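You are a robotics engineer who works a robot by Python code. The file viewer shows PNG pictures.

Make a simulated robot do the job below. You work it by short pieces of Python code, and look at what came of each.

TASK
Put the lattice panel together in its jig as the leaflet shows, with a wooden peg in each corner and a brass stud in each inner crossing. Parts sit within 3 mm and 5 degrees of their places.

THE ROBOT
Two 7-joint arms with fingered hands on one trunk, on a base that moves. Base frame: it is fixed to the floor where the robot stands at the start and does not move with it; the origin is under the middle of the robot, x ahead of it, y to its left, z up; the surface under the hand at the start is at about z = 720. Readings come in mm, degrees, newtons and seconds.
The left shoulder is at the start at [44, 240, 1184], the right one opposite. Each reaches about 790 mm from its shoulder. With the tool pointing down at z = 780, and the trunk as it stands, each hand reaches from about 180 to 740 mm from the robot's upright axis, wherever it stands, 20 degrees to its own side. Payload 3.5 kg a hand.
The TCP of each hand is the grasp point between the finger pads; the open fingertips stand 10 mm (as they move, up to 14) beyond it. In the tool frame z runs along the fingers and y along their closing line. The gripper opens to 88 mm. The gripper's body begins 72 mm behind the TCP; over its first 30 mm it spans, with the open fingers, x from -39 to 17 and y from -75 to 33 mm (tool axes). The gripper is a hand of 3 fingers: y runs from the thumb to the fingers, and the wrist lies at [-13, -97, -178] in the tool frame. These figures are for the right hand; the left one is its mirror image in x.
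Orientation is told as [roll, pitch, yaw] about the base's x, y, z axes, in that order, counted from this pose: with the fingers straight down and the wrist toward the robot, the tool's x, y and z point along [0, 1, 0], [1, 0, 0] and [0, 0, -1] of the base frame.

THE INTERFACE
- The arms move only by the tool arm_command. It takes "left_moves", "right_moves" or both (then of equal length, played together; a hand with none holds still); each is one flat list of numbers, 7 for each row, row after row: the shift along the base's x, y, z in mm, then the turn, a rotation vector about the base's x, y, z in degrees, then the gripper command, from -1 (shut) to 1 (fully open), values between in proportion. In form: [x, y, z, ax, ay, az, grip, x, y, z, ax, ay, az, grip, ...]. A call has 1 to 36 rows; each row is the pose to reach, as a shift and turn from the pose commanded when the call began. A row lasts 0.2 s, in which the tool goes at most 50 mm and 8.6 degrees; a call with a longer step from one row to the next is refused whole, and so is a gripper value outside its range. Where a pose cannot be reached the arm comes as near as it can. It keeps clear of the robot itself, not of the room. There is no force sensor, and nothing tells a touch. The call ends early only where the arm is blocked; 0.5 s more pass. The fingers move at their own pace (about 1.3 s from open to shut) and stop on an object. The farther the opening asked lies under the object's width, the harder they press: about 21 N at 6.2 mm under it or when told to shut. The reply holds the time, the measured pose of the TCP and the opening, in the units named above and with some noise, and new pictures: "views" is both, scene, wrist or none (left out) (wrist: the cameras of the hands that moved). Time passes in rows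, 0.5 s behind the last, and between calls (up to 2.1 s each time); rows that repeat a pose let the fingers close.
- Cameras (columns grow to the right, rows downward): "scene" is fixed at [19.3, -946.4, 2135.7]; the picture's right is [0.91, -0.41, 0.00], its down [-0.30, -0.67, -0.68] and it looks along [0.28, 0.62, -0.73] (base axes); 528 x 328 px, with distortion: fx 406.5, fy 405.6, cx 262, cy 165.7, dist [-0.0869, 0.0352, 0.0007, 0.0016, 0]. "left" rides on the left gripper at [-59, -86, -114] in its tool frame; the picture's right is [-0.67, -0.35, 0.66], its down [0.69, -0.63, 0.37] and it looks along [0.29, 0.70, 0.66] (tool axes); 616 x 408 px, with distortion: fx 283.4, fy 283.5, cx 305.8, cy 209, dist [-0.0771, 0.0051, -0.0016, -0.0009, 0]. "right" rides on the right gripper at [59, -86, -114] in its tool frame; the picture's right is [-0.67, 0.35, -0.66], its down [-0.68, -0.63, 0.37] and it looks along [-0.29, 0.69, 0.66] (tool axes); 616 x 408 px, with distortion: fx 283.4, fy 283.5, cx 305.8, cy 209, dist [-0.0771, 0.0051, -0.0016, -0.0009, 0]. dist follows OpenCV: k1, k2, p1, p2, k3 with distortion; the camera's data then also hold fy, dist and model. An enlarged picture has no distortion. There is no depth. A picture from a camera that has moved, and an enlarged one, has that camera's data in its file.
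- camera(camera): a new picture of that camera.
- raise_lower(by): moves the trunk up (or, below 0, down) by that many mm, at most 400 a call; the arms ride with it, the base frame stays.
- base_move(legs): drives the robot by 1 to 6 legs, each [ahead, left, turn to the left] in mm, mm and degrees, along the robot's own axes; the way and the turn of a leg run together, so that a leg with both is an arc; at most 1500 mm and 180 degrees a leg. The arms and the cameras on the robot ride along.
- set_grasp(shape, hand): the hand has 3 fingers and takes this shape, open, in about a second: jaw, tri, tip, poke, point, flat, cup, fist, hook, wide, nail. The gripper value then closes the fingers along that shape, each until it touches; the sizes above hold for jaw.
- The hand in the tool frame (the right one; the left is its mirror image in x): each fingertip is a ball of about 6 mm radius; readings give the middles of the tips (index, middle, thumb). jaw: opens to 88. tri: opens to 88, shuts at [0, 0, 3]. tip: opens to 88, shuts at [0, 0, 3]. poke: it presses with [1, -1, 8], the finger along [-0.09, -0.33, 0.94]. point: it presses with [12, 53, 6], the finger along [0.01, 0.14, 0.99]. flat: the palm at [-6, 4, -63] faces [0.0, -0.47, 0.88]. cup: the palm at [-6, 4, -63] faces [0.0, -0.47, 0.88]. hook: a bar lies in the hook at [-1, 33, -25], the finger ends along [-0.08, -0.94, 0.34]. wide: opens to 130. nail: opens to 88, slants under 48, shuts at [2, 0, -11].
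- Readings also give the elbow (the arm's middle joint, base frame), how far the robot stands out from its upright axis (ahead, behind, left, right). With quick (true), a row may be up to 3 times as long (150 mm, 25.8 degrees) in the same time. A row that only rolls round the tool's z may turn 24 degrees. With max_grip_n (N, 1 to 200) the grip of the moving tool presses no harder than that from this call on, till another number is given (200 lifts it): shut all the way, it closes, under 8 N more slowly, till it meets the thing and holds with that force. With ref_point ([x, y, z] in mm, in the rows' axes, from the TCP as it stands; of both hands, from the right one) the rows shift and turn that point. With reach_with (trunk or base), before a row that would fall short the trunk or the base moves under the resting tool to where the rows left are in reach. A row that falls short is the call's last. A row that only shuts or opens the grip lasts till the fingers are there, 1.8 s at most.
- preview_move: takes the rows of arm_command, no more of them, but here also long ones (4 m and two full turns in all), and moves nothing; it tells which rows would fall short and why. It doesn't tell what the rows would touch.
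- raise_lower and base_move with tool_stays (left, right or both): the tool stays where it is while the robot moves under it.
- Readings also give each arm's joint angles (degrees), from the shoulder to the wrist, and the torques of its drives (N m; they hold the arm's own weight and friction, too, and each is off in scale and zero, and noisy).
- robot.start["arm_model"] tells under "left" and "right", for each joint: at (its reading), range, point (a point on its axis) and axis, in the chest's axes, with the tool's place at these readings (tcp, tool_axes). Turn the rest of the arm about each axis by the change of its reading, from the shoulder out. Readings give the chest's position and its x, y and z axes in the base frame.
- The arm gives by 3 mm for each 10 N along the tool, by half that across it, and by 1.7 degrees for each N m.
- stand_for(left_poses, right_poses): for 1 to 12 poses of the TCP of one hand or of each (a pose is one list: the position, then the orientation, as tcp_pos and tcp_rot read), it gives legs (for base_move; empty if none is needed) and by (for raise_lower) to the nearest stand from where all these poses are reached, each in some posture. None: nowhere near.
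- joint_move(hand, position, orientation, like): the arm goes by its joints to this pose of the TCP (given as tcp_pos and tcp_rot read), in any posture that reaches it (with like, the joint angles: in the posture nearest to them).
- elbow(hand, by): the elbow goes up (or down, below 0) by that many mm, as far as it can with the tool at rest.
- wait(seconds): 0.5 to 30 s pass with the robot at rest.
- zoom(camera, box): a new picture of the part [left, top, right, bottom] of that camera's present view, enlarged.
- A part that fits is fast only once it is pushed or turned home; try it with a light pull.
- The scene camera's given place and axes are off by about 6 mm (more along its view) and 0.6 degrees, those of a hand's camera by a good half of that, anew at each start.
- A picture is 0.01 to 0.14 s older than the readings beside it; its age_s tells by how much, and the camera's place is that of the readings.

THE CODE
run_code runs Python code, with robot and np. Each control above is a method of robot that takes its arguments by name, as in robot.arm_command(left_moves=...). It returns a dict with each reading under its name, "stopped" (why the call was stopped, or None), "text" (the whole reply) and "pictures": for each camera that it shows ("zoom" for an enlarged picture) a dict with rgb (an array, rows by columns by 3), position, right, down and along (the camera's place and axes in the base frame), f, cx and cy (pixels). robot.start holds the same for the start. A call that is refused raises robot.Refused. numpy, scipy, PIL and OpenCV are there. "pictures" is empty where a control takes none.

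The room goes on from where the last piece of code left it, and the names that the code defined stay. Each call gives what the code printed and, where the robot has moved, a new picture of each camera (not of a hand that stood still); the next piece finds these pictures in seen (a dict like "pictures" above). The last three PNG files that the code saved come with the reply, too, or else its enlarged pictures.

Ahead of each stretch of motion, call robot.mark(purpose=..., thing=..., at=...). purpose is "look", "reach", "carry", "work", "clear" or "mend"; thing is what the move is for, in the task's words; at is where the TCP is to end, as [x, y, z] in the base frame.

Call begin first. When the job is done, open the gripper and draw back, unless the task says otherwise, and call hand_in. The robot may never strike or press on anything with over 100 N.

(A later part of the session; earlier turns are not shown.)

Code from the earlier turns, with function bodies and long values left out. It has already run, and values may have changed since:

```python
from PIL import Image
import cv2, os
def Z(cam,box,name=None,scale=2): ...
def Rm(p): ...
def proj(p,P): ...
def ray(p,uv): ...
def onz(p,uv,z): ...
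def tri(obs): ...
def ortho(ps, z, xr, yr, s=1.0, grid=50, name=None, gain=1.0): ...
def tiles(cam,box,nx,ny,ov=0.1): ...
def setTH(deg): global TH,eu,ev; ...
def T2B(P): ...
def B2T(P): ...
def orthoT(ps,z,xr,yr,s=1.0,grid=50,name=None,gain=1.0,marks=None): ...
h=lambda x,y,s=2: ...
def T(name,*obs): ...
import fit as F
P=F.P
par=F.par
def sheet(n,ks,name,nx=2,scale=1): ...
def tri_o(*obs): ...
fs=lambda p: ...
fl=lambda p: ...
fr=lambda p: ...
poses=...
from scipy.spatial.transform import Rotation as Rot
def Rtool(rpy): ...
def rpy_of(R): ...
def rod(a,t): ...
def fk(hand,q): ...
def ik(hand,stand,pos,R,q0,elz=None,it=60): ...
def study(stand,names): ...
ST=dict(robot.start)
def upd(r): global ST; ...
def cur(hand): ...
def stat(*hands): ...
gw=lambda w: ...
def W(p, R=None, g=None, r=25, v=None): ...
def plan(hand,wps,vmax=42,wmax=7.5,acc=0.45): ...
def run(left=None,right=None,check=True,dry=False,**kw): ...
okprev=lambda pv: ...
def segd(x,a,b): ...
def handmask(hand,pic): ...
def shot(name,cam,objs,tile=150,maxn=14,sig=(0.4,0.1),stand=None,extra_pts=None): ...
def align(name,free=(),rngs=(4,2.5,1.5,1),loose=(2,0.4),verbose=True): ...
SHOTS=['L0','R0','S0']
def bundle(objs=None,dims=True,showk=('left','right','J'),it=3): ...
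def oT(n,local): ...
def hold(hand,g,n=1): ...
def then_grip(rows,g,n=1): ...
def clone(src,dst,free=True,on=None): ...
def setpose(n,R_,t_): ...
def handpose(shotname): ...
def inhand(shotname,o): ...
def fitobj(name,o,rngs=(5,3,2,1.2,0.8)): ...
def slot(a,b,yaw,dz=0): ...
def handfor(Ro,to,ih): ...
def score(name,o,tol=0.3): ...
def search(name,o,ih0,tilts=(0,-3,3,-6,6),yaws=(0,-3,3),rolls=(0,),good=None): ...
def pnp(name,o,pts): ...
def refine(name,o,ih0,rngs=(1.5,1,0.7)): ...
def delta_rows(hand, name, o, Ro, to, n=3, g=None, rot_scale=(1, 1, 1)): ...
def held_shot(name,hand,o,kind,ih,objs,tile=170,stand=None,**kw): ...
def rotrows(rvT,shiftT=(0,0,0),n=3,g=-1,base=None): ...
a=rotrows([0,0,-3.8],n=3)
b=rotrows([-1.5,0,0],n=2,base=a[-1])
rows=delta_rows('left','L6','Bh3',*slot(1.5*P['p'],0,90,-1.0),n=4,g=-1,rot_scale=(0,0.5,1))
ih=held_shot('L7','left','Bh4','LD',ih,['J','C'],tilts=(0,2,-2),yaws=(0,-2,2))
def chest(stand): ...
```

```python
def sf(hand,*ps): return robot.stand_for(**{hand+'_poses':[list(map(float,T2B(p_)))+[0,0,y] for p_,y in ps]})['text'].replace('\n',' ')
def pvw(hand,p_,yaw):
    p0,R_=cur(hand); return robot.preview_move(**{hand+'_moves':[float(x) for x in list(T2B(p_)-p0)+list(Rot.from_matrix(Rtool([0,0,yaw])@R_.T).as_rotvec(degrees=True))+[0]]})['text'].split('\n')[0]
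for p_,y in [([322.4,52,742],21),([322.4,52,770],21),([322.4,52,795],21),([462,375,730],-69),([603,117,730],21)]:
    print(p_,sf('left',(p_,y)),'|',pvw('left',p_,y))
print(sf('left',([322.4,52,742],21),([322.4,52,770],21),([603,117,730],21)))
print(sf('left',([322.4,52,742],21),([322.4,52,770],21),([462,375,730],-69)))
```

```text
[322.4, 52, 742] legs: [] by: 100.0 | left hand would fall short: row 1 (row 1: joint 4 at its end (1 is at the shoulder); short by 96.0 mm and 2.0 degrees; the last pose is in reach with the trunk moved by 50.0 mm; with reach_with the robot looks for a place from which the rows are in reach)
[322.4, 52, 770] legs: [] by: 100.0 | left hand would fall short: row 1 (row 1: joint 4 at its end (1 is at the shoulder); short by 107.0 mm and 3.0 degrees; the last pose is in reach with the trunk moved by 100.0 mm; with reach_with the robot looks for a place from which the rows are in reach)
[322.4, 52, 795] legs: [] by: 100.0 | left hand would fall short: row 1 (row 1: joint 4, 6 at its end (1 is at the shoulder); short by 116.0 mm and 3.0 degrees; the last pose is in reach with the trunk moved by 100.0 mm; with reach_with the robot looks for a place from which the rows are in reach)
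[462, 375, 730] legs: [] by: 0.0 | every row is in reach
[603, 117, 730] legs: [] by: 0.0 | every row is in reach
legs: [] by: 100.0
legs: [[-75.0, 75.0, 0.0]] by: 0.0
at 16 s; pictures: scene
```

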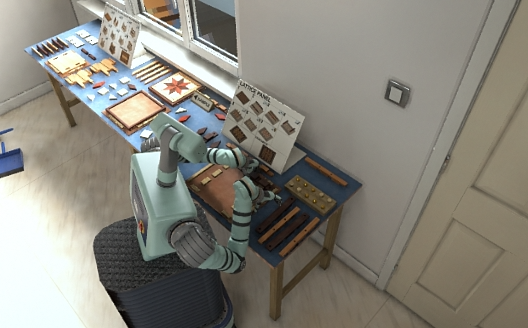

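```python
def mark(purpose,thing,pT): robot.mark(purpose=purpose,thing=thing,at=[round(float(x),1) for x in T2B(pT)])
p0=B2T(cur('left')[0]); mark('clear','first dark long rail',p0+[0,0,110])
run(left=hold('left',gw(46)),check=False)
r=upd(robot.raise_lower(by=110)); stat()
F.addobj('Bj','LD',532.8,50.5,89.9,on='jig',s=(2,2,1))
gp=oT('A',[-2,0,0]); mark('reach','second dark long rail',gp+[0,0,9.5])
r=run(left=plan('left',[W([gp[0],gp[1]-40,810],-58,gw(46),r=50),W([gp[0],gp[1],765],-69+P['A.a'],gw(46))]))
stat('left')
shot('L8','left',['J','C','A','Bj'],tile=200); align('L8',F.keys('Bj')); SHOTS.append('L8')
sd=bundle(showk=('left','J','A','Bj','L8')); print(P['z0'])
```

```text
left T [535.   23.4 854.5] rot [4.9, -0.1, 18.0] w 45.1 tips [[-5.2, 29.7, 3.3], [9.9, 29.2, 2.8], [0.0, -29.5, 1.4]] q [23.5, 8.8, -9.9, 112.5, 28.9, -120.6, 69.7] elbow [251.  194.5 889.3] tq [8.8, 0.06, 0.89, 4.96, -0.14, 0.03, 0.01]
right T [ 405.8 -195.4  929.8] rot [-0.1, 0.1, 0.0] w 87.3 tips [[6.0, 49.1, 2.2], [-9.3, 50.1, 2.6], [-0.5, -49.9, 0.6]] q [43.0, 13.4, -36.8, 118.0, 63.8, -144.9, 108.8] elbow [ 145.8 -335.6  940.9] tq [9.89, -0.93, 3.17, 2.45, -0.13, -0.19, 0.06]
t 19.2 chest [6.5, 0.4, 1170.9] base [-2.2, -1.1, 0.2]
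left T [461.3 376.2 765.5] rot [0.3, 0.0, -68.8] w 45.1 tips [[-5.2, 29.7, 3.3], [9.9, 29.2, 2.8], [0.0, -29.5, 1.4]] q [-7.9, 51.9, 18.2, 80.0, 123.4, -103.3, -61.5] elbow [188.5 444.  990. ] tq [2.8, 11.48, 4.12, 3.2, 0.29, 0.17, 0.0]
t 22.7 chest [6.3, 1.7, 1171.3] base [-2.2, -1.1, 0.2]
L8 J:825/0.31 C:28/0.13 A:356/0.09 Bj:203/0.08
left.tx=0.71(0.97)  left.ty=-1.00(0.83)  left.tz=-0.57(0.99)  left.rx=-0.04(0.08)  left.ry=0.24(0.06)  left.rz=-0.16(0.09)
J.u=428.77(0.58)  J.v=50.31(0.62)  J.a=0.17(0.11)
A.u=463.10(0.46)  A.v=374.72(0.56)  A.a=0.14(0.11)
Bj.u=533.80(0.57)  Bj.v=50.54(0.58)  Bj.a=89.91(0.13)
L8.tx=0.36(0.27)  L8.ty=-0.75(0.29)  L8.tz=0.43(0.27)  L8.rx=0.23(0.05)  L8.ry=-0.05(0.05)  L8.rz=0.05(0.05)
720.317349428091
at 23 s; pictures: scene, right, left, 207_zoom.png, 208_zoom.png, 209_zoom.png
```

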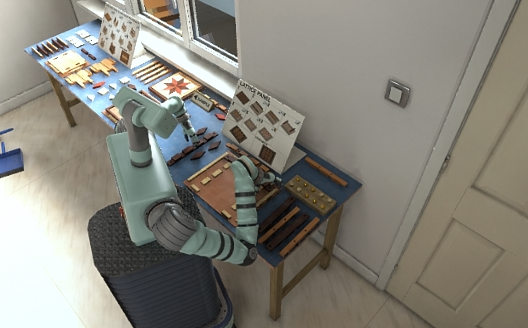

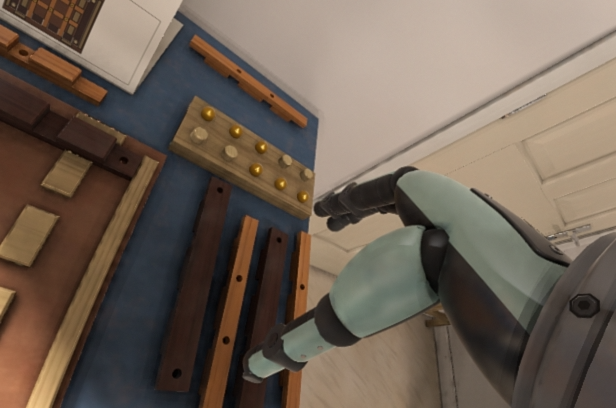

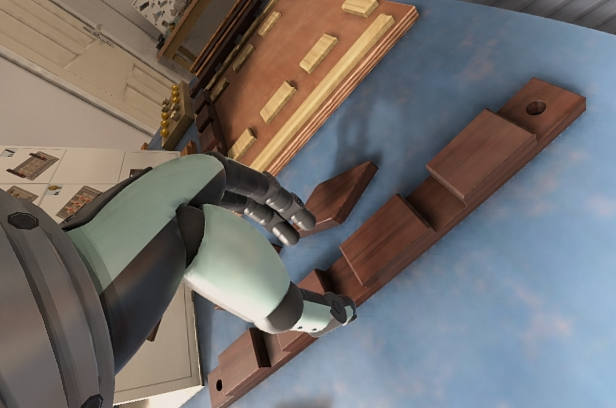

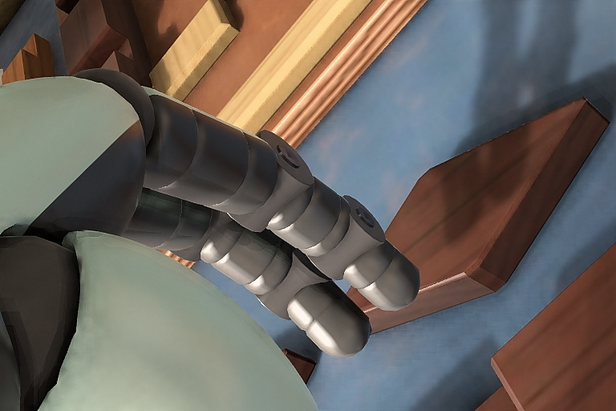

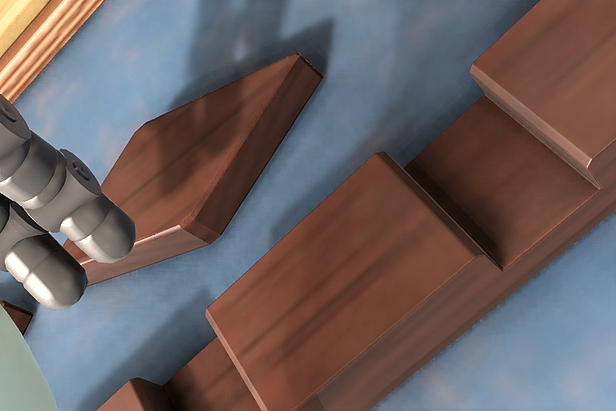

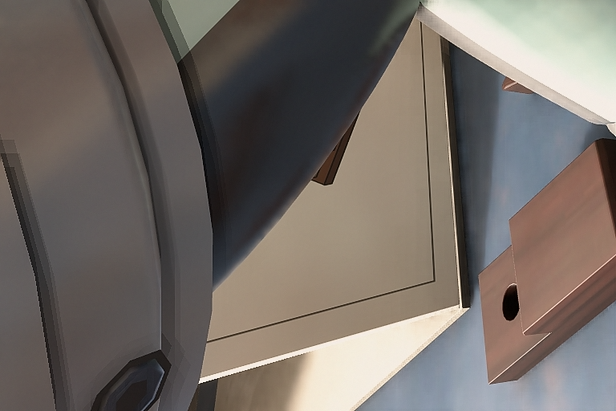

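```python
for n in SHOTS:
    if n[0]!='S':
        for k in F.keys(n): F.PR[k]=(0,0.6 if '.t' in k else 0.15)
shot.__defaults__=(150,14,(0.6,0.15),None,None)
def sync(name):
    hd=F.SH[name]['cam']; p_,R_=handpose(name); ST[hd+'_tcp_pos']=list(p_); ST[hd+'_tcp_rot']=list(rpy_of(R_))
sd=bundle(showk=('left','right','J','A')); sync('L8')
gp=oT('A',[0,0,9.7]); print(gp)
rows=plan('left',[W(gp+[0,0,16],-69+P['A.a'],r=8),W(gp,v=9)])
r=run(left=then_grip(rows,-1)); stat('left')
clone('A','Ag'); shot('L9','left',['J','Bj','Ag'],tile=200); align('L9',F.keys('Ag'),rngs=(2.5,1.5,1),loose=None); F.show({},F.keys('Ag','L9'))
ih=inhand('L9','Ag'); print(ih[0].round(3).tolist(),ih[1])
Z('left',[230,170,410,330],'a.png');
```

```text
left.tx=1.07(1.05)  left.ty=-0.94(0.95)  left.tz=-0.51(1.06)  left.rx=-0.02(0.10)  left.ry=0.24(0.08)  left.rz=-0.15(0.11)
right.tx=-2.52(1.19)  right.ty=-4.06(0.96)  right.tz=-0.09(1.29)  right.rx=-0.38(0.13)  right.ry=-0.15(0.11)  right.rz=-0.26(0.13)
J.u=428.48(0.69)  J.v=50.18(0.73)  J.a=0.16(0.12)
A.u=462.89(0.61)  A.v=374.71(0.67)  A.a=0.13(0.12)
[462.9 374.7 729.6]
left T [462.8 375.2 730. ] rot [-0.4, 0.2, -68.9] w 22.8 tips [[-3.9, 17.3, 3.5], [9.3, 17.9, 3.2], [0.3, -19.0, 2.1]] q [-4.5, 48.9, 16.0, 73.4, 119.5, -102.2, -66.4] elbow [192.9 428.8 974.1] tq [3.21, 11.7, 3.91, 3.06, 0.37, 0.06, -0.03]
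t 25.6 chest [6.4, 1.7, 1171.3] base [-2.2, -1.1, 0.2]
L9 J:534/0.23 Bj:216/0.36 Ag:325/0.07
Ag.u=462.49(0.00)  Ag.v=376.26(0.00)  Ag.a=0.31(0.00)  Ag.z=1.40(0.00)  Ag.rx=0.15(0.00)  Ag.ry=-0.18(0.00)  L9.tx=-1.07(0.00)  L9.ty=-1.91(0.00)  L9.tz=-1.78(0.00)  L9.rx=-0.29(0.00)  L9.ry=0.02(0.00)  L9.rz=0.08(0.00)
[[1.0, -0.001, -0.008], [-0.001, -1.0, -0.005], [-0.008, 0.005, -1.0]] [ 0.4 -0.8 11.1]
at 26 s; pictures: scene, left, a.png
```

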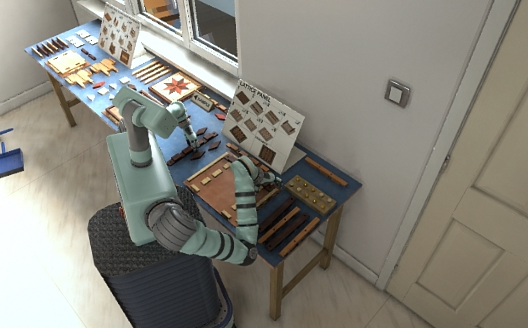

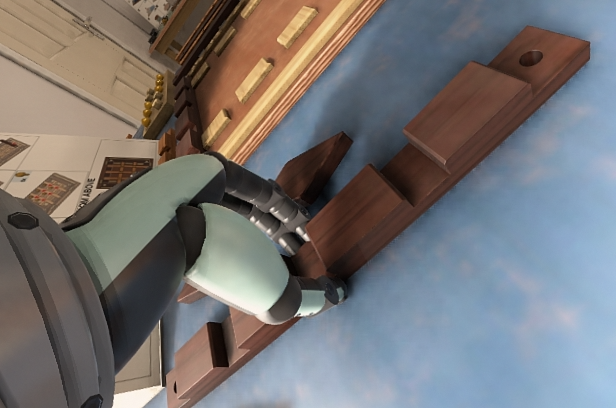

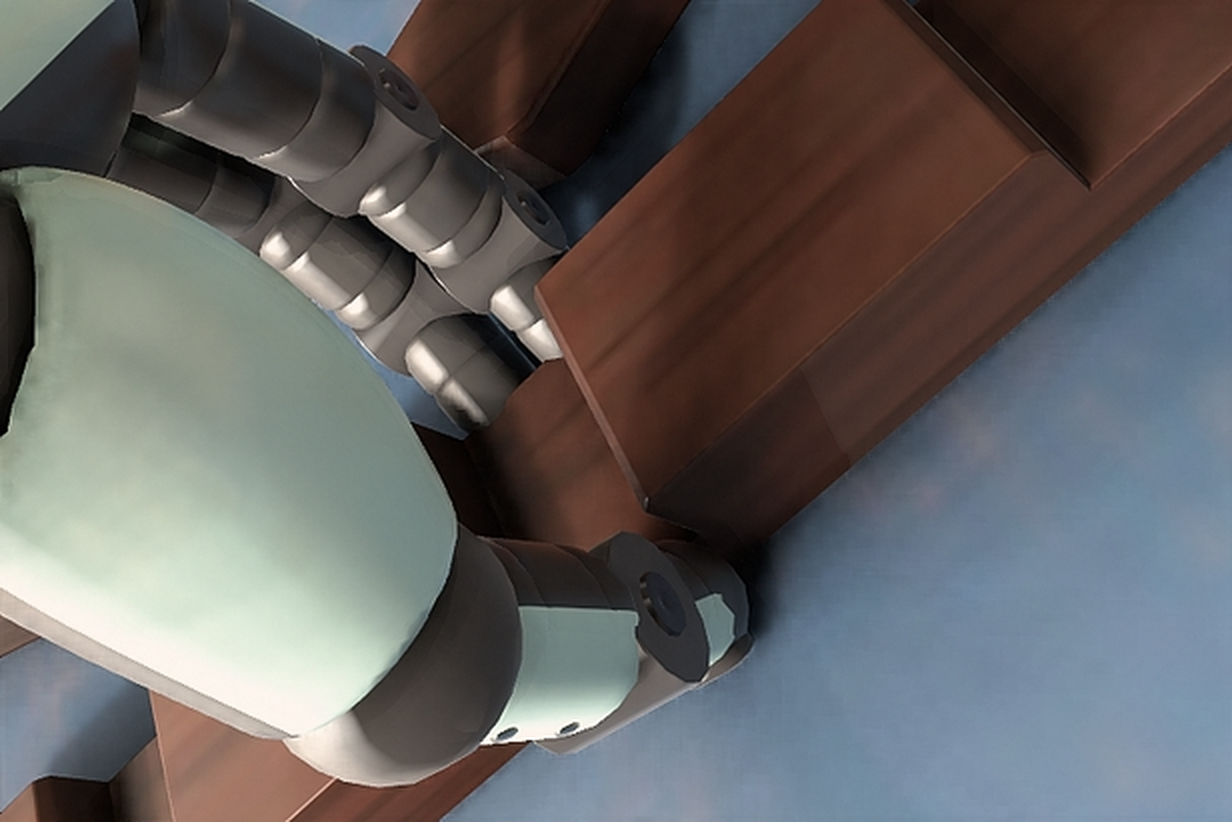

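```python
for k in F.keys('L9'): P[k]=0
F.SH['L9']['objs']=['Ag']; fitobj('L9','Ag',rngs=(2,1.2,0.8)); ih=inhand('L9','Ag'); print(ih[1])
F.SH['L9']['objs']=['J','Bj','Ag']
sheet('L9',range(min(6,len(F.SH['L9']['pics']))),'a.png')
pz=Z('left',[265,215,365,315]); pz=F.fixpic(pz,'left'); im=cv2.resize(pz['rgb'],None,fx=2,fy=2,interpolation=cv2.INTER_CUBIC)
p_,R_=np.array(ST['left_tcp_pos']),Rtool(ST['left_tcp_rot'])
for tp in ST['left_fingertips']:
    X=p_+R_@tp; q=proj(pz,X[None])[0]*2; d=(X-pz['position'])@pz['along']; cv2.circle(im,(int(q[0]),int(q[1])),int(6*pz['f']/d*2),(0,255,0),1)
Image.fromarray((255*(im/255.)**0.7).astype(np.uint8)).save('b.png')
```

```text
L9 Ag:323/0.07
Ag.u=463.09(0.04)  Ag.v=375.99(0.06)  Ag.a=0.18(0.03)  Ag.z=-0.98(0.06)  Ag.rx=-0.06(0.18)  Ag.ry=-0.04(0.04)
[ 0.4 -0.8 11.1]
at 26 s; pictures: a.png, b.png
```

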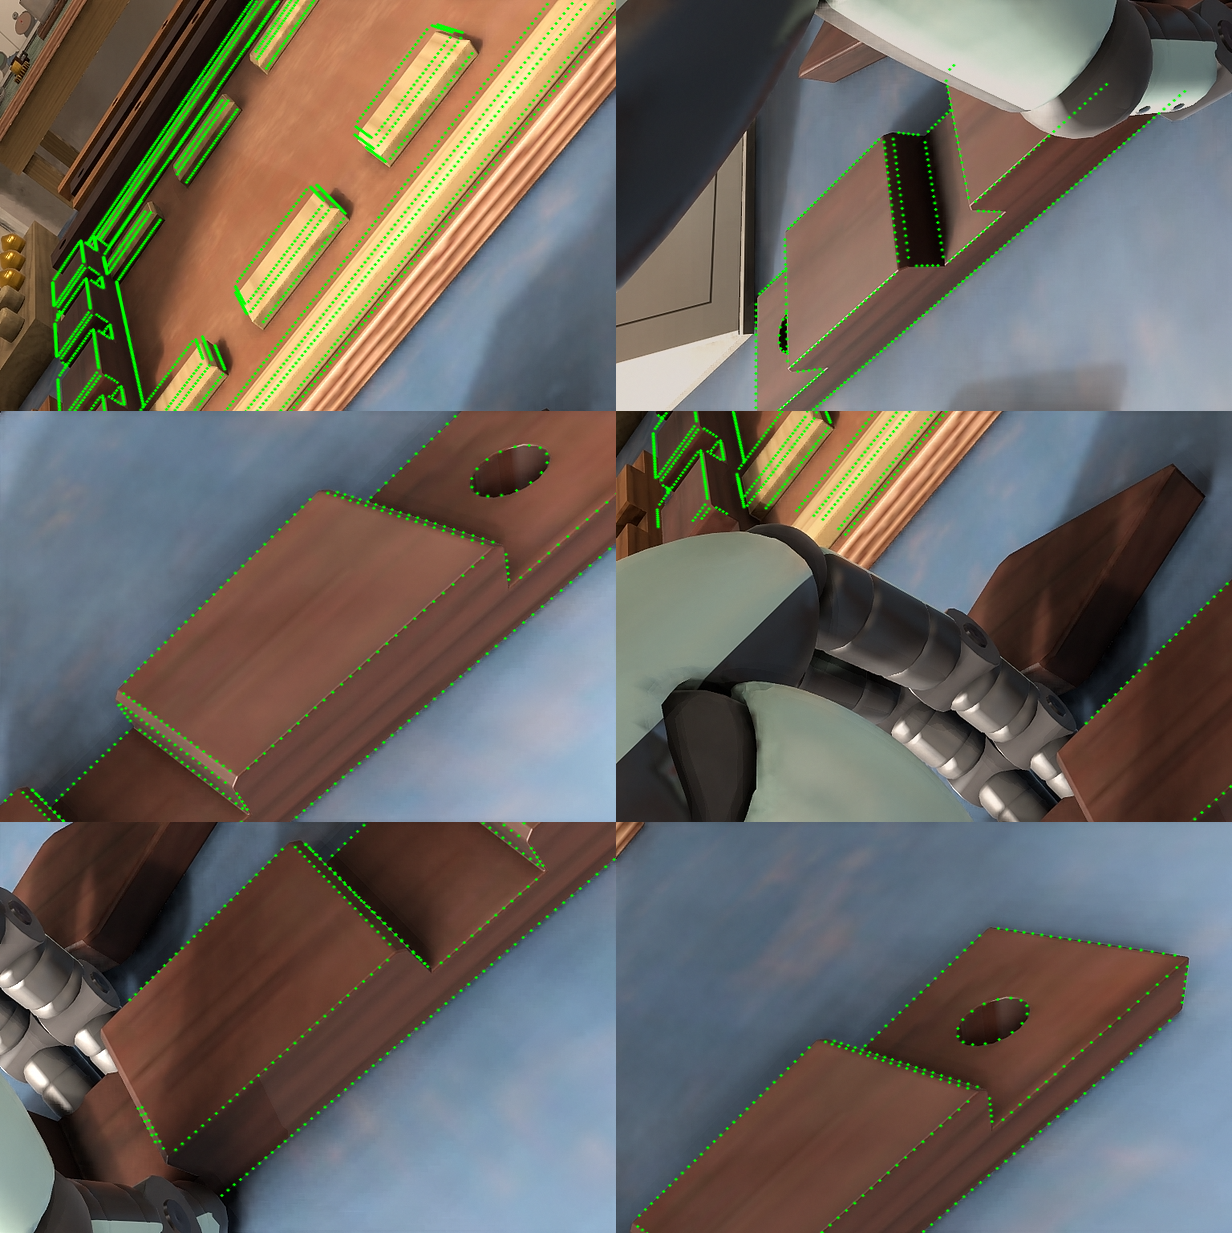

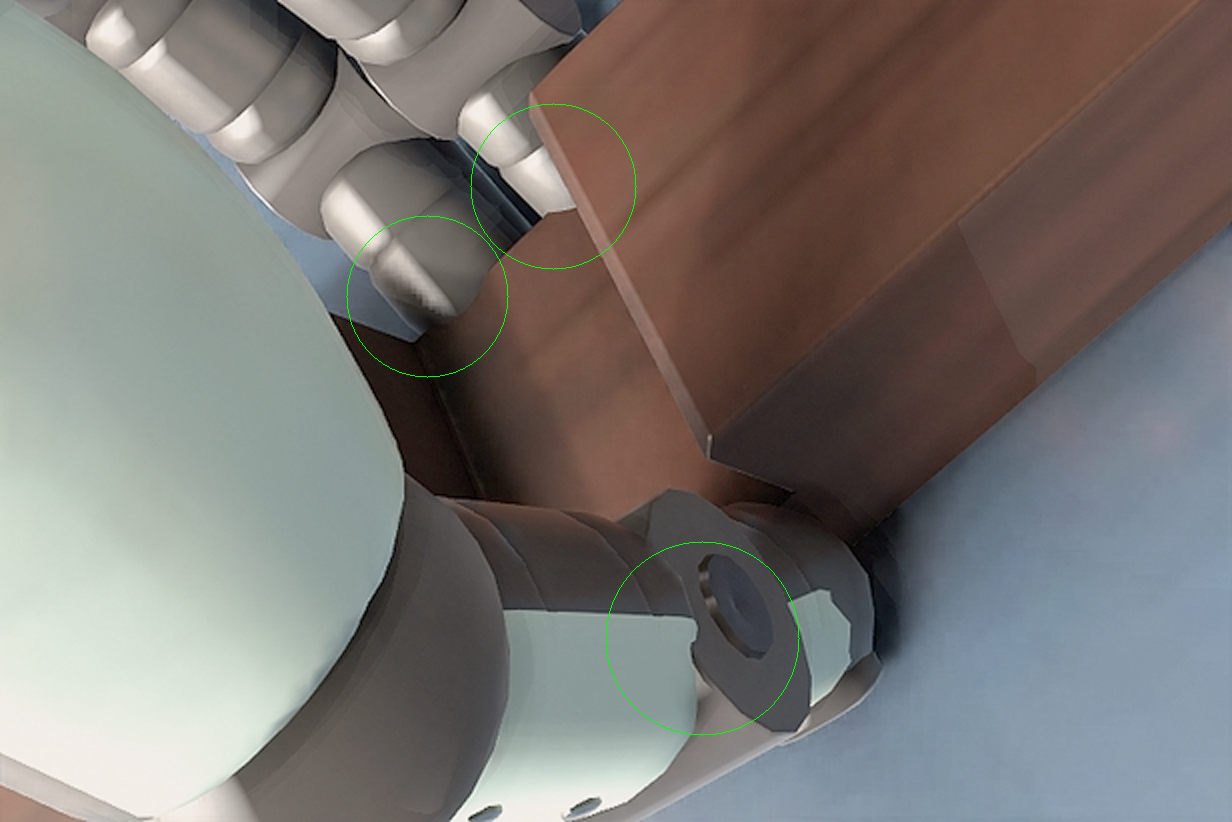

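```python
pe_,_=handfor(*slot(-1.5*P['p'],0,90,0),ih); mark('carry','second dark long rail',pe_)
p0=B2T(cur('left')[0]); r=run(left=plan('left',[W(p0+[0,0,28],v=12)])); stat('left')
ih=held_shot('L10','left','Ah','LD',ih,['J','Bj'],tile=200,tilts=(0,2,-2),yaws=(0,-2,2,-4,4))
```

```text
left T [462.9 375.7 758.4] rot [-0.4, 0.3, -68.9] w 21.3 tips [[-5.4, 16.9, 3.8], [9.3, 17.9, 3.2], [0.3, -19.0, 2.1]] q [-6.7, 51.9, 16.9, 78.3, 122.8, -103.0, -62.1] elbow [191.4 444.  987.1] tq [3.08, 11.63, 4.58, 2.87, 0.5, 0.07, -0.03]
t 26.8 chest [6.5, 1.8, 1171.3] base [-2.2, -1.1, 0.2]
[(308.0, (0, 2, -2)), (307.0, (0, 0, 0)), (307.0, (0, 0, 2)), (307.0, (0, 2, 0)), (191.0, (0, -2, 2)), (131.0, (0, 2, 2))]
L10 J:771/0.24 Bj:215/0.11 Ah:323/0.09
Ah.u=463.65(0.17)  Ah.v=375.23(0.17)  Ah.a=-0.24(0.04)  Ah.z=16.39(0.14)  Ah.rx=0.76(0.20)  Ah.ry=-1.20(0.05)  L10.tx=0.58(0.18)  L10.ty=-0.18(0.20)  L10.tz=-0.17(0.17)  L10.rx=0.13(0.03)  L10.ry=-0.08(0.03)  L10.rz=0.01(0.02)
in hand [ 1.5  0.3 10. ] [0.9 1.1 0.3]
at 27 s; pictures: scene, left, a.png
```

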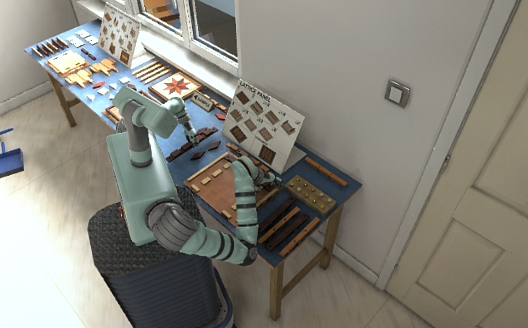

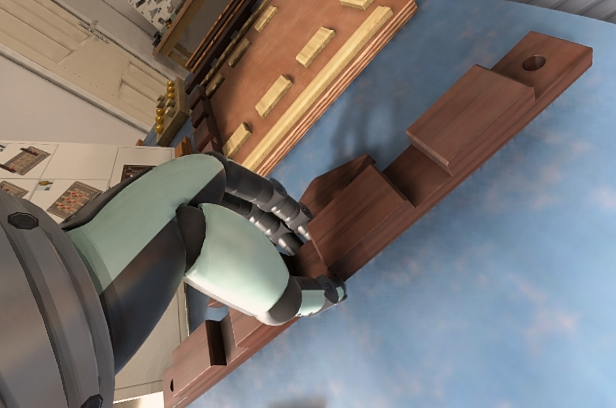

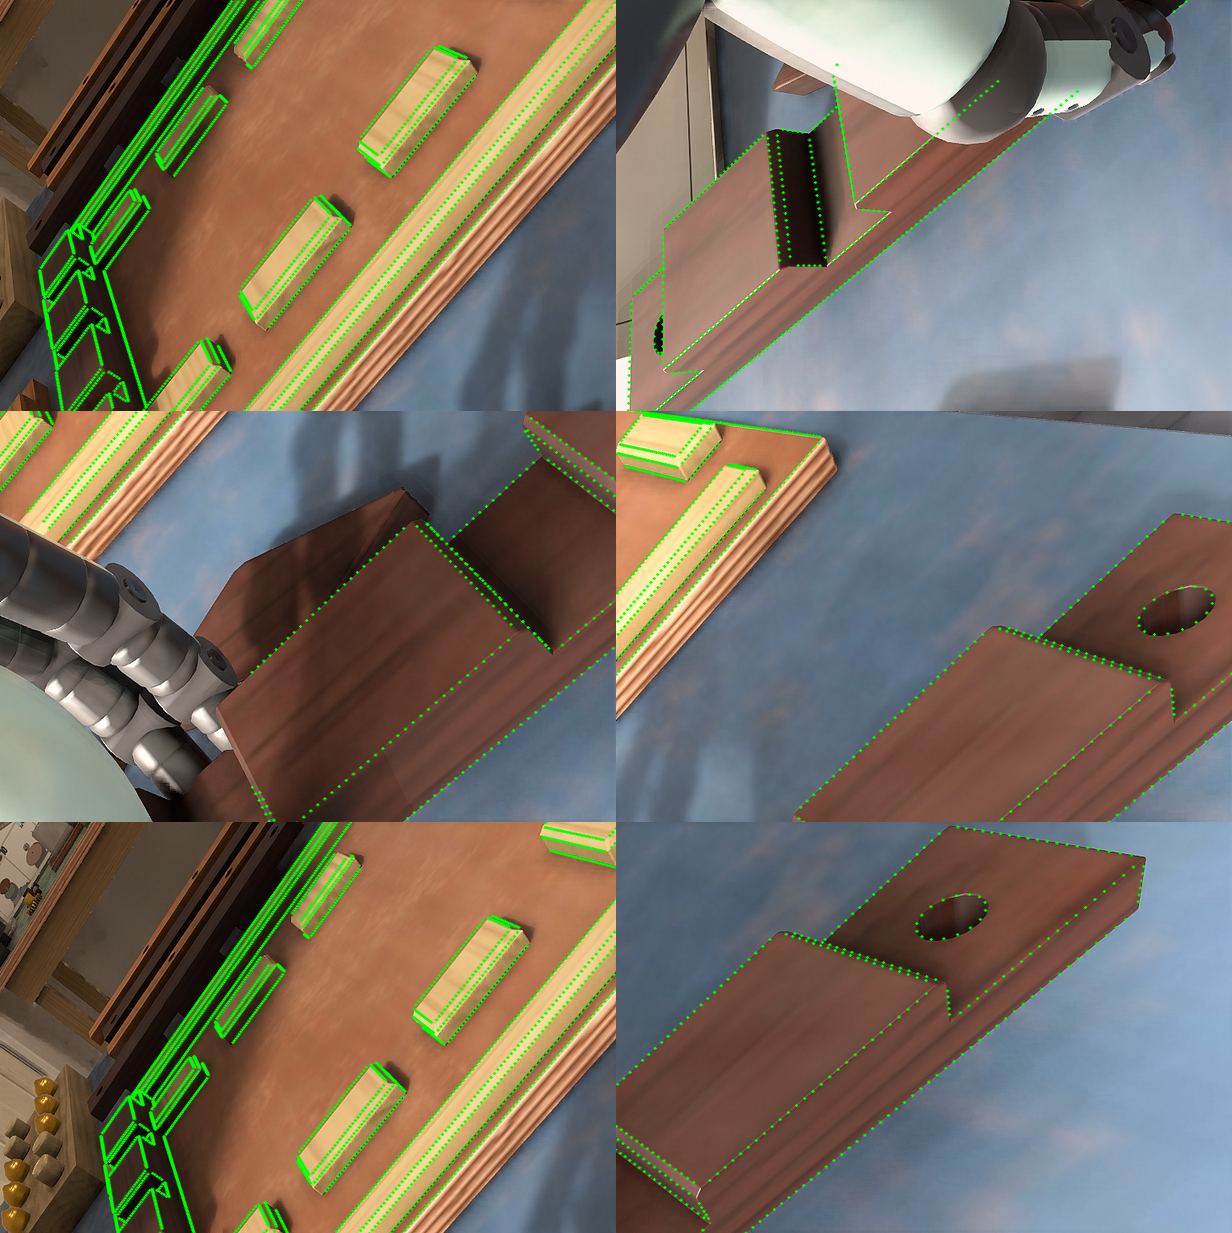

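```python
sync('L10')
pt,Rt=handfor(*slot(-1.5*P['p'],0,90,17),ih); print(pt,rpy_of(Rt))
p0=B2T(cur('left')[0])
rows=plan('left',[W([430,290,785],-42,r=80),W(pt+[8,25,18],15,r=25),W(pt,Rt,v=15)])
r=run(left=rows); stat('left')
ih=held_shot('L11','left','Ah2','LD',ih,['J','Bj'],tile=170,tilts=(0,2,-2),yaws=(0,-2,2,-4,4))
F.show({},F.keys('J')); print(B2T(slot(-1.5*P['p'],0,90,0)[1]))
```

```text
[323.   48.7 759.1] [-1.6 -0.6 21.4]
left T [323.4  49.8 759.3] rot [-1.5, -0.4, 21.3] w 20.7 tips [[-3.5, 17.2, 3.5], [10.4, 17.5, 3.3], [-0.4, -18.6, 2.2]] q [-20.5, 6.2, -31.1, 131.9, -4.6, -91.8, 71.4] elbow [ 22.4 264.  890. ] tq [-0.24, -1.18, -0.84, 5.63, -0.27, 0.18, -0.04]
t 31.0 chest [5.7, 1.0, 1171.2] base [-2.2, -1.1, 0.2]
[(237.0, (0, 0, -2)), (179.0, (0, -2, -2)), (175.0, (0, -2, 0)), (126.0, (0, 2, -4)), (117.0, (0, 0, 0)), (94.0, (0, -2, -4))]
L11 J:601/0.16 Bj:251/0.21 Ah2:325/0.06
Ah2.u=321.99(0.08)  Ah2.v=49.59(0.08)  Ah2.a=91.70(0.03)  Ah2.z=15.76(0.08)  Ah2.rx=0.83(0.17)  Ah2.ry=1.06(0.04)  L11.tx=0.05(0.14)  L11.ty=-1.09(0.08)  L11.tz=0.25(0.05)  L11.rx=-0.19(0.02)  L11.ry=0.15(0.03)  L11.rz=0.11(0.01)
in hand [ 0.7 -1.8 11.4] [ 0.3 -1.2 -1.7]
J.u=428.48(0.00)  J.v=50.18(0.00)  J.a=0.16(0.00)
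[323.4  49.9 732. ]
at 31 s; pictures: scene, left, a.png
```

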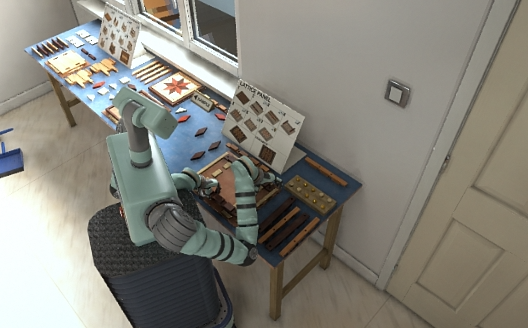

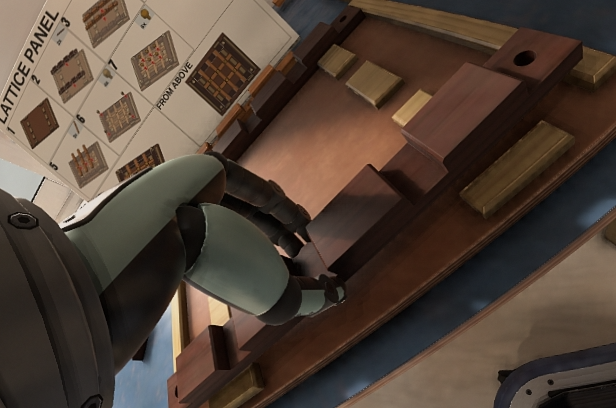

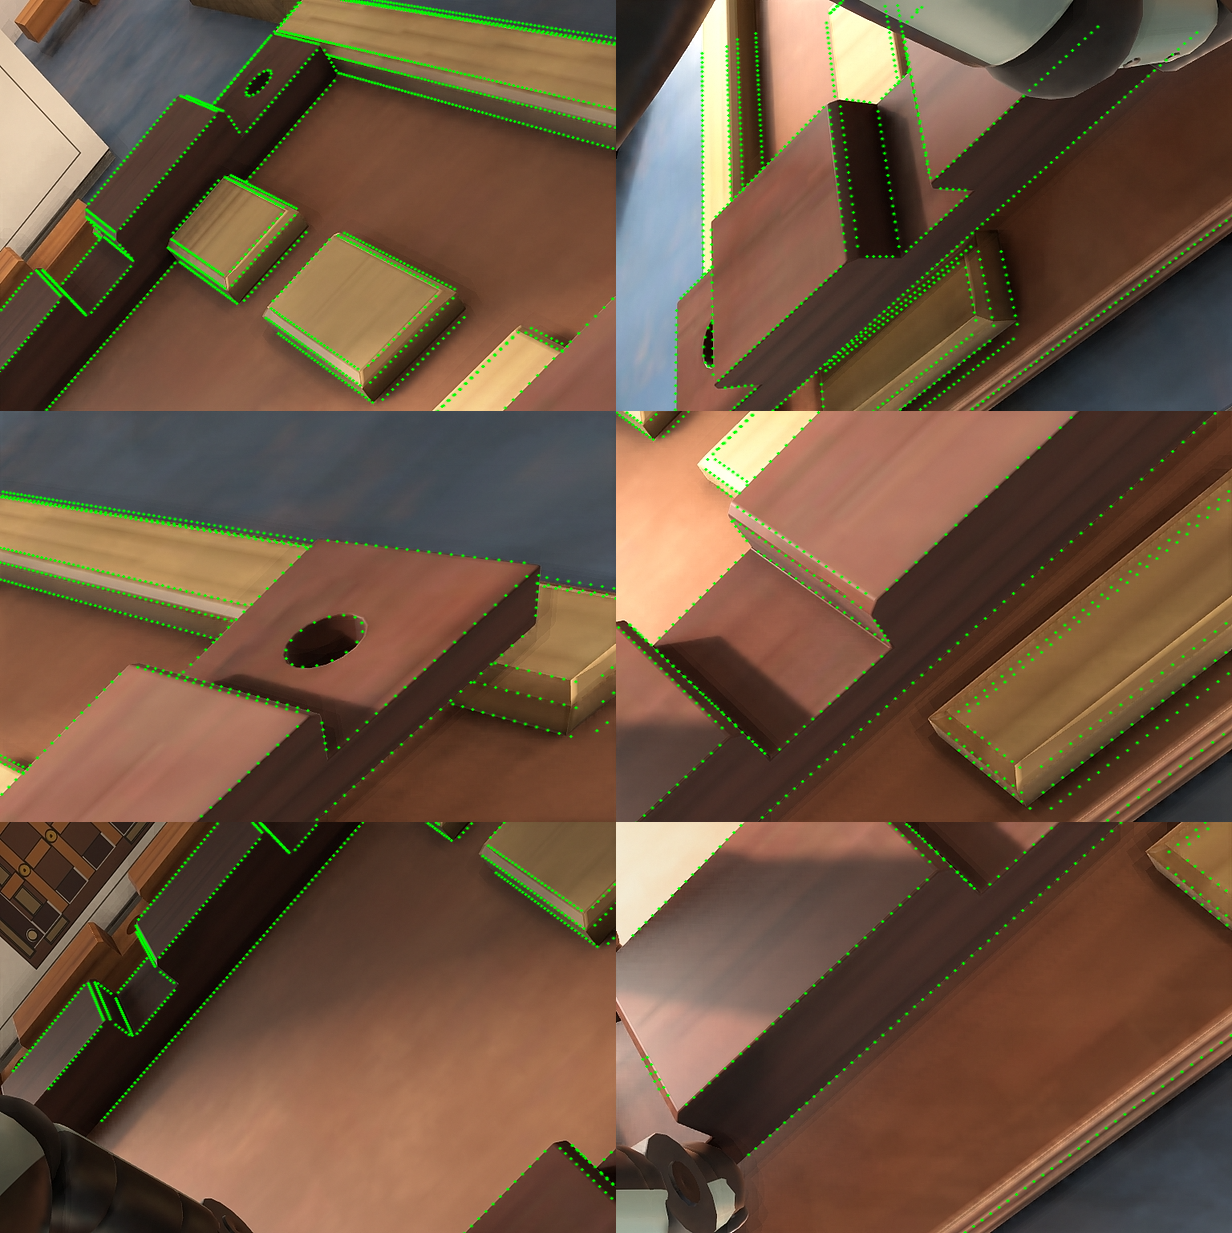

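```python
par('jc',2.2,0.5);par('jcz',2.2,0.5);par('jf',16,1);par('hb',7.5,1);par('jl',25,1);par('jb2',105,1)
for n in ('L4','L7','L11'):
    if n not in SHOTS: SHOTS.append(n)
    for k in F.keys(n): F.PR[k]=(0,0.6 if '.t' in k else 0.15)
close=['L1','R1','L4','L7','L11']
for rng in (1.5,1.0,0.7,0.5):
    for n in close: F.measure(n,rng)
    sd=F.solve(close,F.keys(*close,'Bh','Bh4','Ah2','Bj')+['jc','jcz','jf','hb','jl','jb2','jb','jw','jL','Ba','Bb','jcl','tb'],k=1.5,verbose=rng==0.5)
F.show(sd,F.keys('dims','Bj','L11','Ah2'))
sheet('L11',range(6),'a.png')
```

```text
L1 J:661/0.12 C:169/0.06 A:78/0.12
R1 J:545/0.10 K:182/0.03 C:45/0.06 E:214/0.06 F:48/0.07 G:120/0.03 I:202/0.07
L4 J:241/0.10 C:182/0.06 Bh:278/0.06
L7 J:284/0.10 C:192/0.05 Bh4:263/0.07
L11 J:561/0.10 Bj:261/0.10 Ah2:325/0.06
z0=719.90(0.00)  p=70.02(0.00)  wD=29.82(0.00)  wL=19.95(0.00)  H=19.88(0.00)  ncl=0.37(0.00)  nc=1.43(0.00)  rh=4.32(0.00)  jcl=0.68(0.02)  hb=7.90(0.05)  jc=1.93(0.02)  jcz=2.08(0.04)  tb=11.96(0.07)  Ba=142.60(0.06)  Bb=177.88(0.05)  jb=102.78(0.03)  jw=12.90(0.02)  jf=16.40(0.03)  jl=24.99(0.05)  jL=125.33(0.10)  Ka=44.99(0.00)  Kb=114.91(0.00)  Kh=21.89(0.00)  jb2=104.92(0.05)  Bj.u=535.44(0.22)  Bj.v=50.33(0.07)  Bj.a=89.86(0.10)  Ah2.u=322.05(0.09)  Ah2.v=49.68(0.08)  Ah2.a=91.73(0.03)  Ah2.z=15.67(0.09)  Ah2.rx=0.64(0.17)  Ah2.ry=1.07(0.04)  L11.tx=0.46(0.15)  L11.ty=-0.64(0.09)  L11.tz=0.37(0.06)  L11.rx=-0.07(0.02)  L11.ry=0.01(0.03)  L11.rz=0.04(0.02)
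at 31 s; pictures: a.png
```

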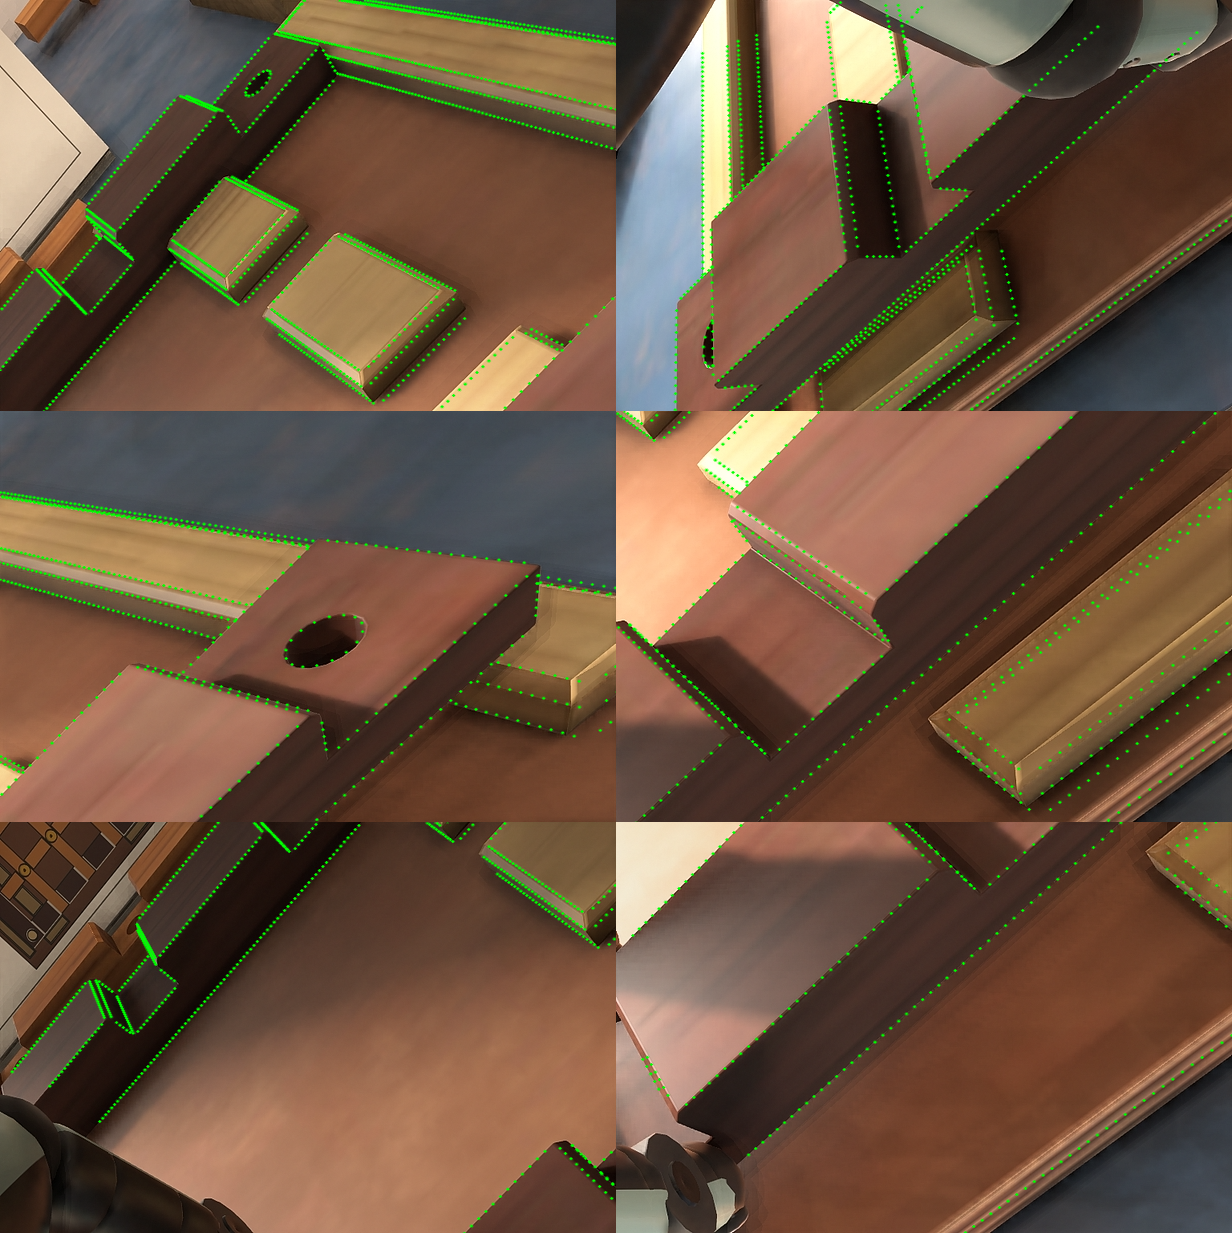

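```python
for n,v,s in [('jc',2,0.05),('jcz',2,0.05),('hb',8,0.1),('tb',12,0.1),('jl',25,0.1),('jb2',105,0.1),('jf',16.4,0.3),('jcl',0.6,0.1),('jw',13,0.1),('jb',102.8,0.3)]: par(n,v,s)
def inl(name,objs,tol=0.25):
    s=F.SH[name]; C,R_=F.campose(P,name); t=0
    for o in objs:
        ob=s['obs'].get(o)
        if ob is None: continue
        r_=F.res1(C,R_,F.world(P,o)[0],ob)*ob['sg']; tl=np.maximum(tol/ob['z'],0.0008); t+=np.exp(-(r_/tl)**2).sum()
    return float(t)
def camsearch(name,objs,d=1.7):
    s=F.SH[name]; ks=F.keys(name); base={k:P[k] for k in ks}; C,R_=F.campose(P,name); res=[]
    for off in [(0,0,0),(d,0,0),(-d,0,0),(0,d,0),(0,-d,0),(0,0,d),(0,0,-d),(d,d,0),(-d,-d,0),(d,-d,0),(-d,d,0)]:
        P.update(base); dt=R_@T2B(off)
        for k,v in zip(ks[:3],dt): P[k]+=v
        for rng in (1.0,0.8,0.6):
            F.measure(name,rng,step=5); s['obs']={o:v for o,v in s['obs'].items() if o in objs}; F.solve([name],ks,k=1.5,it=2,extra=False)
        res.append((round(inl(name,objs)),off,{k:P[k] for k in ks}))
    res.sort(key=lambda a:-a[0]); print('cam',[(a[0],a[1]) for a in res[:5]]); P.update(res[0][2])
def jigpose(n,a,b,yaw):
    R_,t_=slot(a,b,yaw); tt=B2T(t_); P[n+'.u'],P[n+'.v'],P[n+'.a']=tt[0],tt[1],P['J.a']+yaw
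jigpose('Bj',105,0,89.8)
camsearch('L11',['J','Bj']); F.show({},F.keys('L11'))
fitobj('L11','Ah2',rngs=(3,2,1.2,0.8)); ih=refine('L11','Ah2',ih,rngs=(0.7,))
sheet('L11',range(6),'a.png')
```

```text
cam [(388, (-1.7, 0, 0)), (352, (0, 0, 0)), (328, (0, -1.7, 0)), (322, (-1.7, -1.7, 0)), (304, (1.7, 0, 0))]
L11.tx=0.76(0.00)  L11.ty=0.52(0.00)  L11.tz=-1.00(0.00)  L11.rx=-0.07(0.00)  L11.ry=0.06(0.00)  L11.rz=0.04(0.00)
L11 J:632/0.20 Bj:264/0.13 Ah2:326/0.06
Ah2.u=320.21(0.06)  Ah2.v=49.78(0.04)  Ah2.a=91.71(0.03)  Ah2.z=15.80(0.05)  Ah2.rx=0.68(0.17)  Ah2.ry=1.10(0.03)
L11 J:616/0.19 Bj:261/0.12 Ah2:326/0.06
Ah2.u=320.04(0.08)  Ah2.v=49.75(0.08)  Ah2.a=91.73(0.03)  Ah2.z=15.81(0.08)  Ah2.rx=0.66(0.17)  Ah2.ry=1.11(0.04)  L11.tx=0.86(0.14)  L11.ty=0.59(0.08)  L11.tz=-1.14(0.05)  L11.rx=-0.07(0.02)  L11.ry=0.05(0.03)  L11.rz=0.02(0.01)
in hand [ 0.7 -1.8 11.4] [ 0. -0. -0.]
at 31 s; pictures: a.png
```

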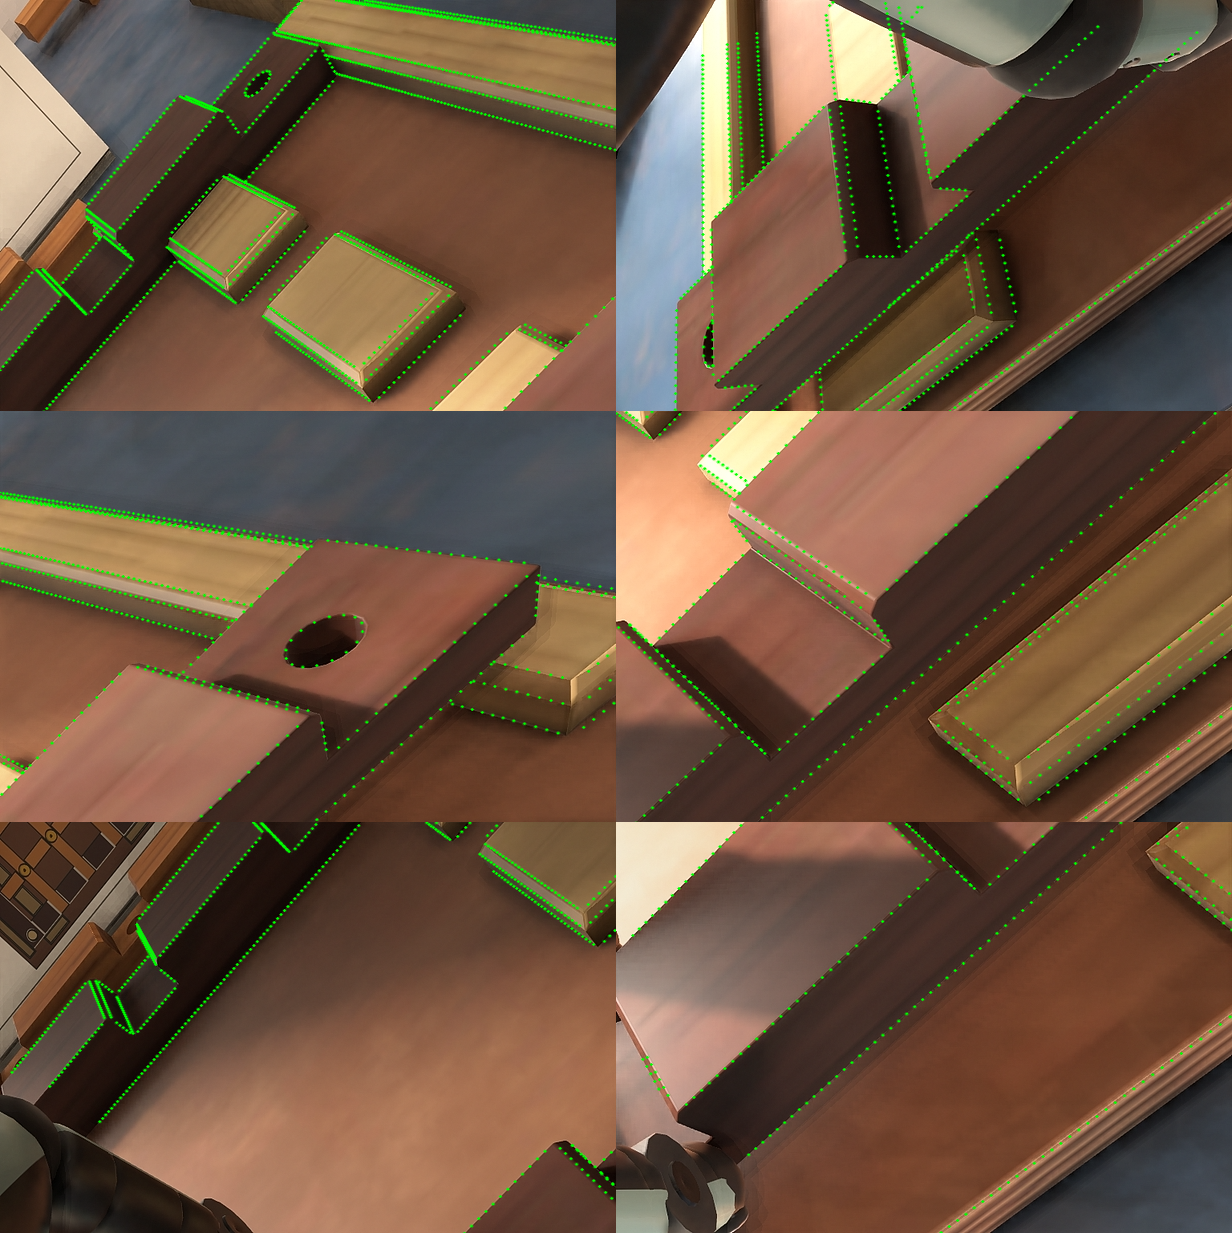

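```python
def Zg(cam,box,name,g=0.6):
    p=Z(cam,box); im=cv2.resize(p['rgb'],None,fx=2,fy=2,interpolation=cv2.INTER_CUBIC); Image.fromarray((255*(im/255.)**g).astype(np.uint8)).save(name); return p
za=Zg('left',[450,115,590,225],'a.png'); zb=Zg('left',[310,35,420,115],'b.png')
```

```text
at 31 s; pictures: a.png, b.png
```

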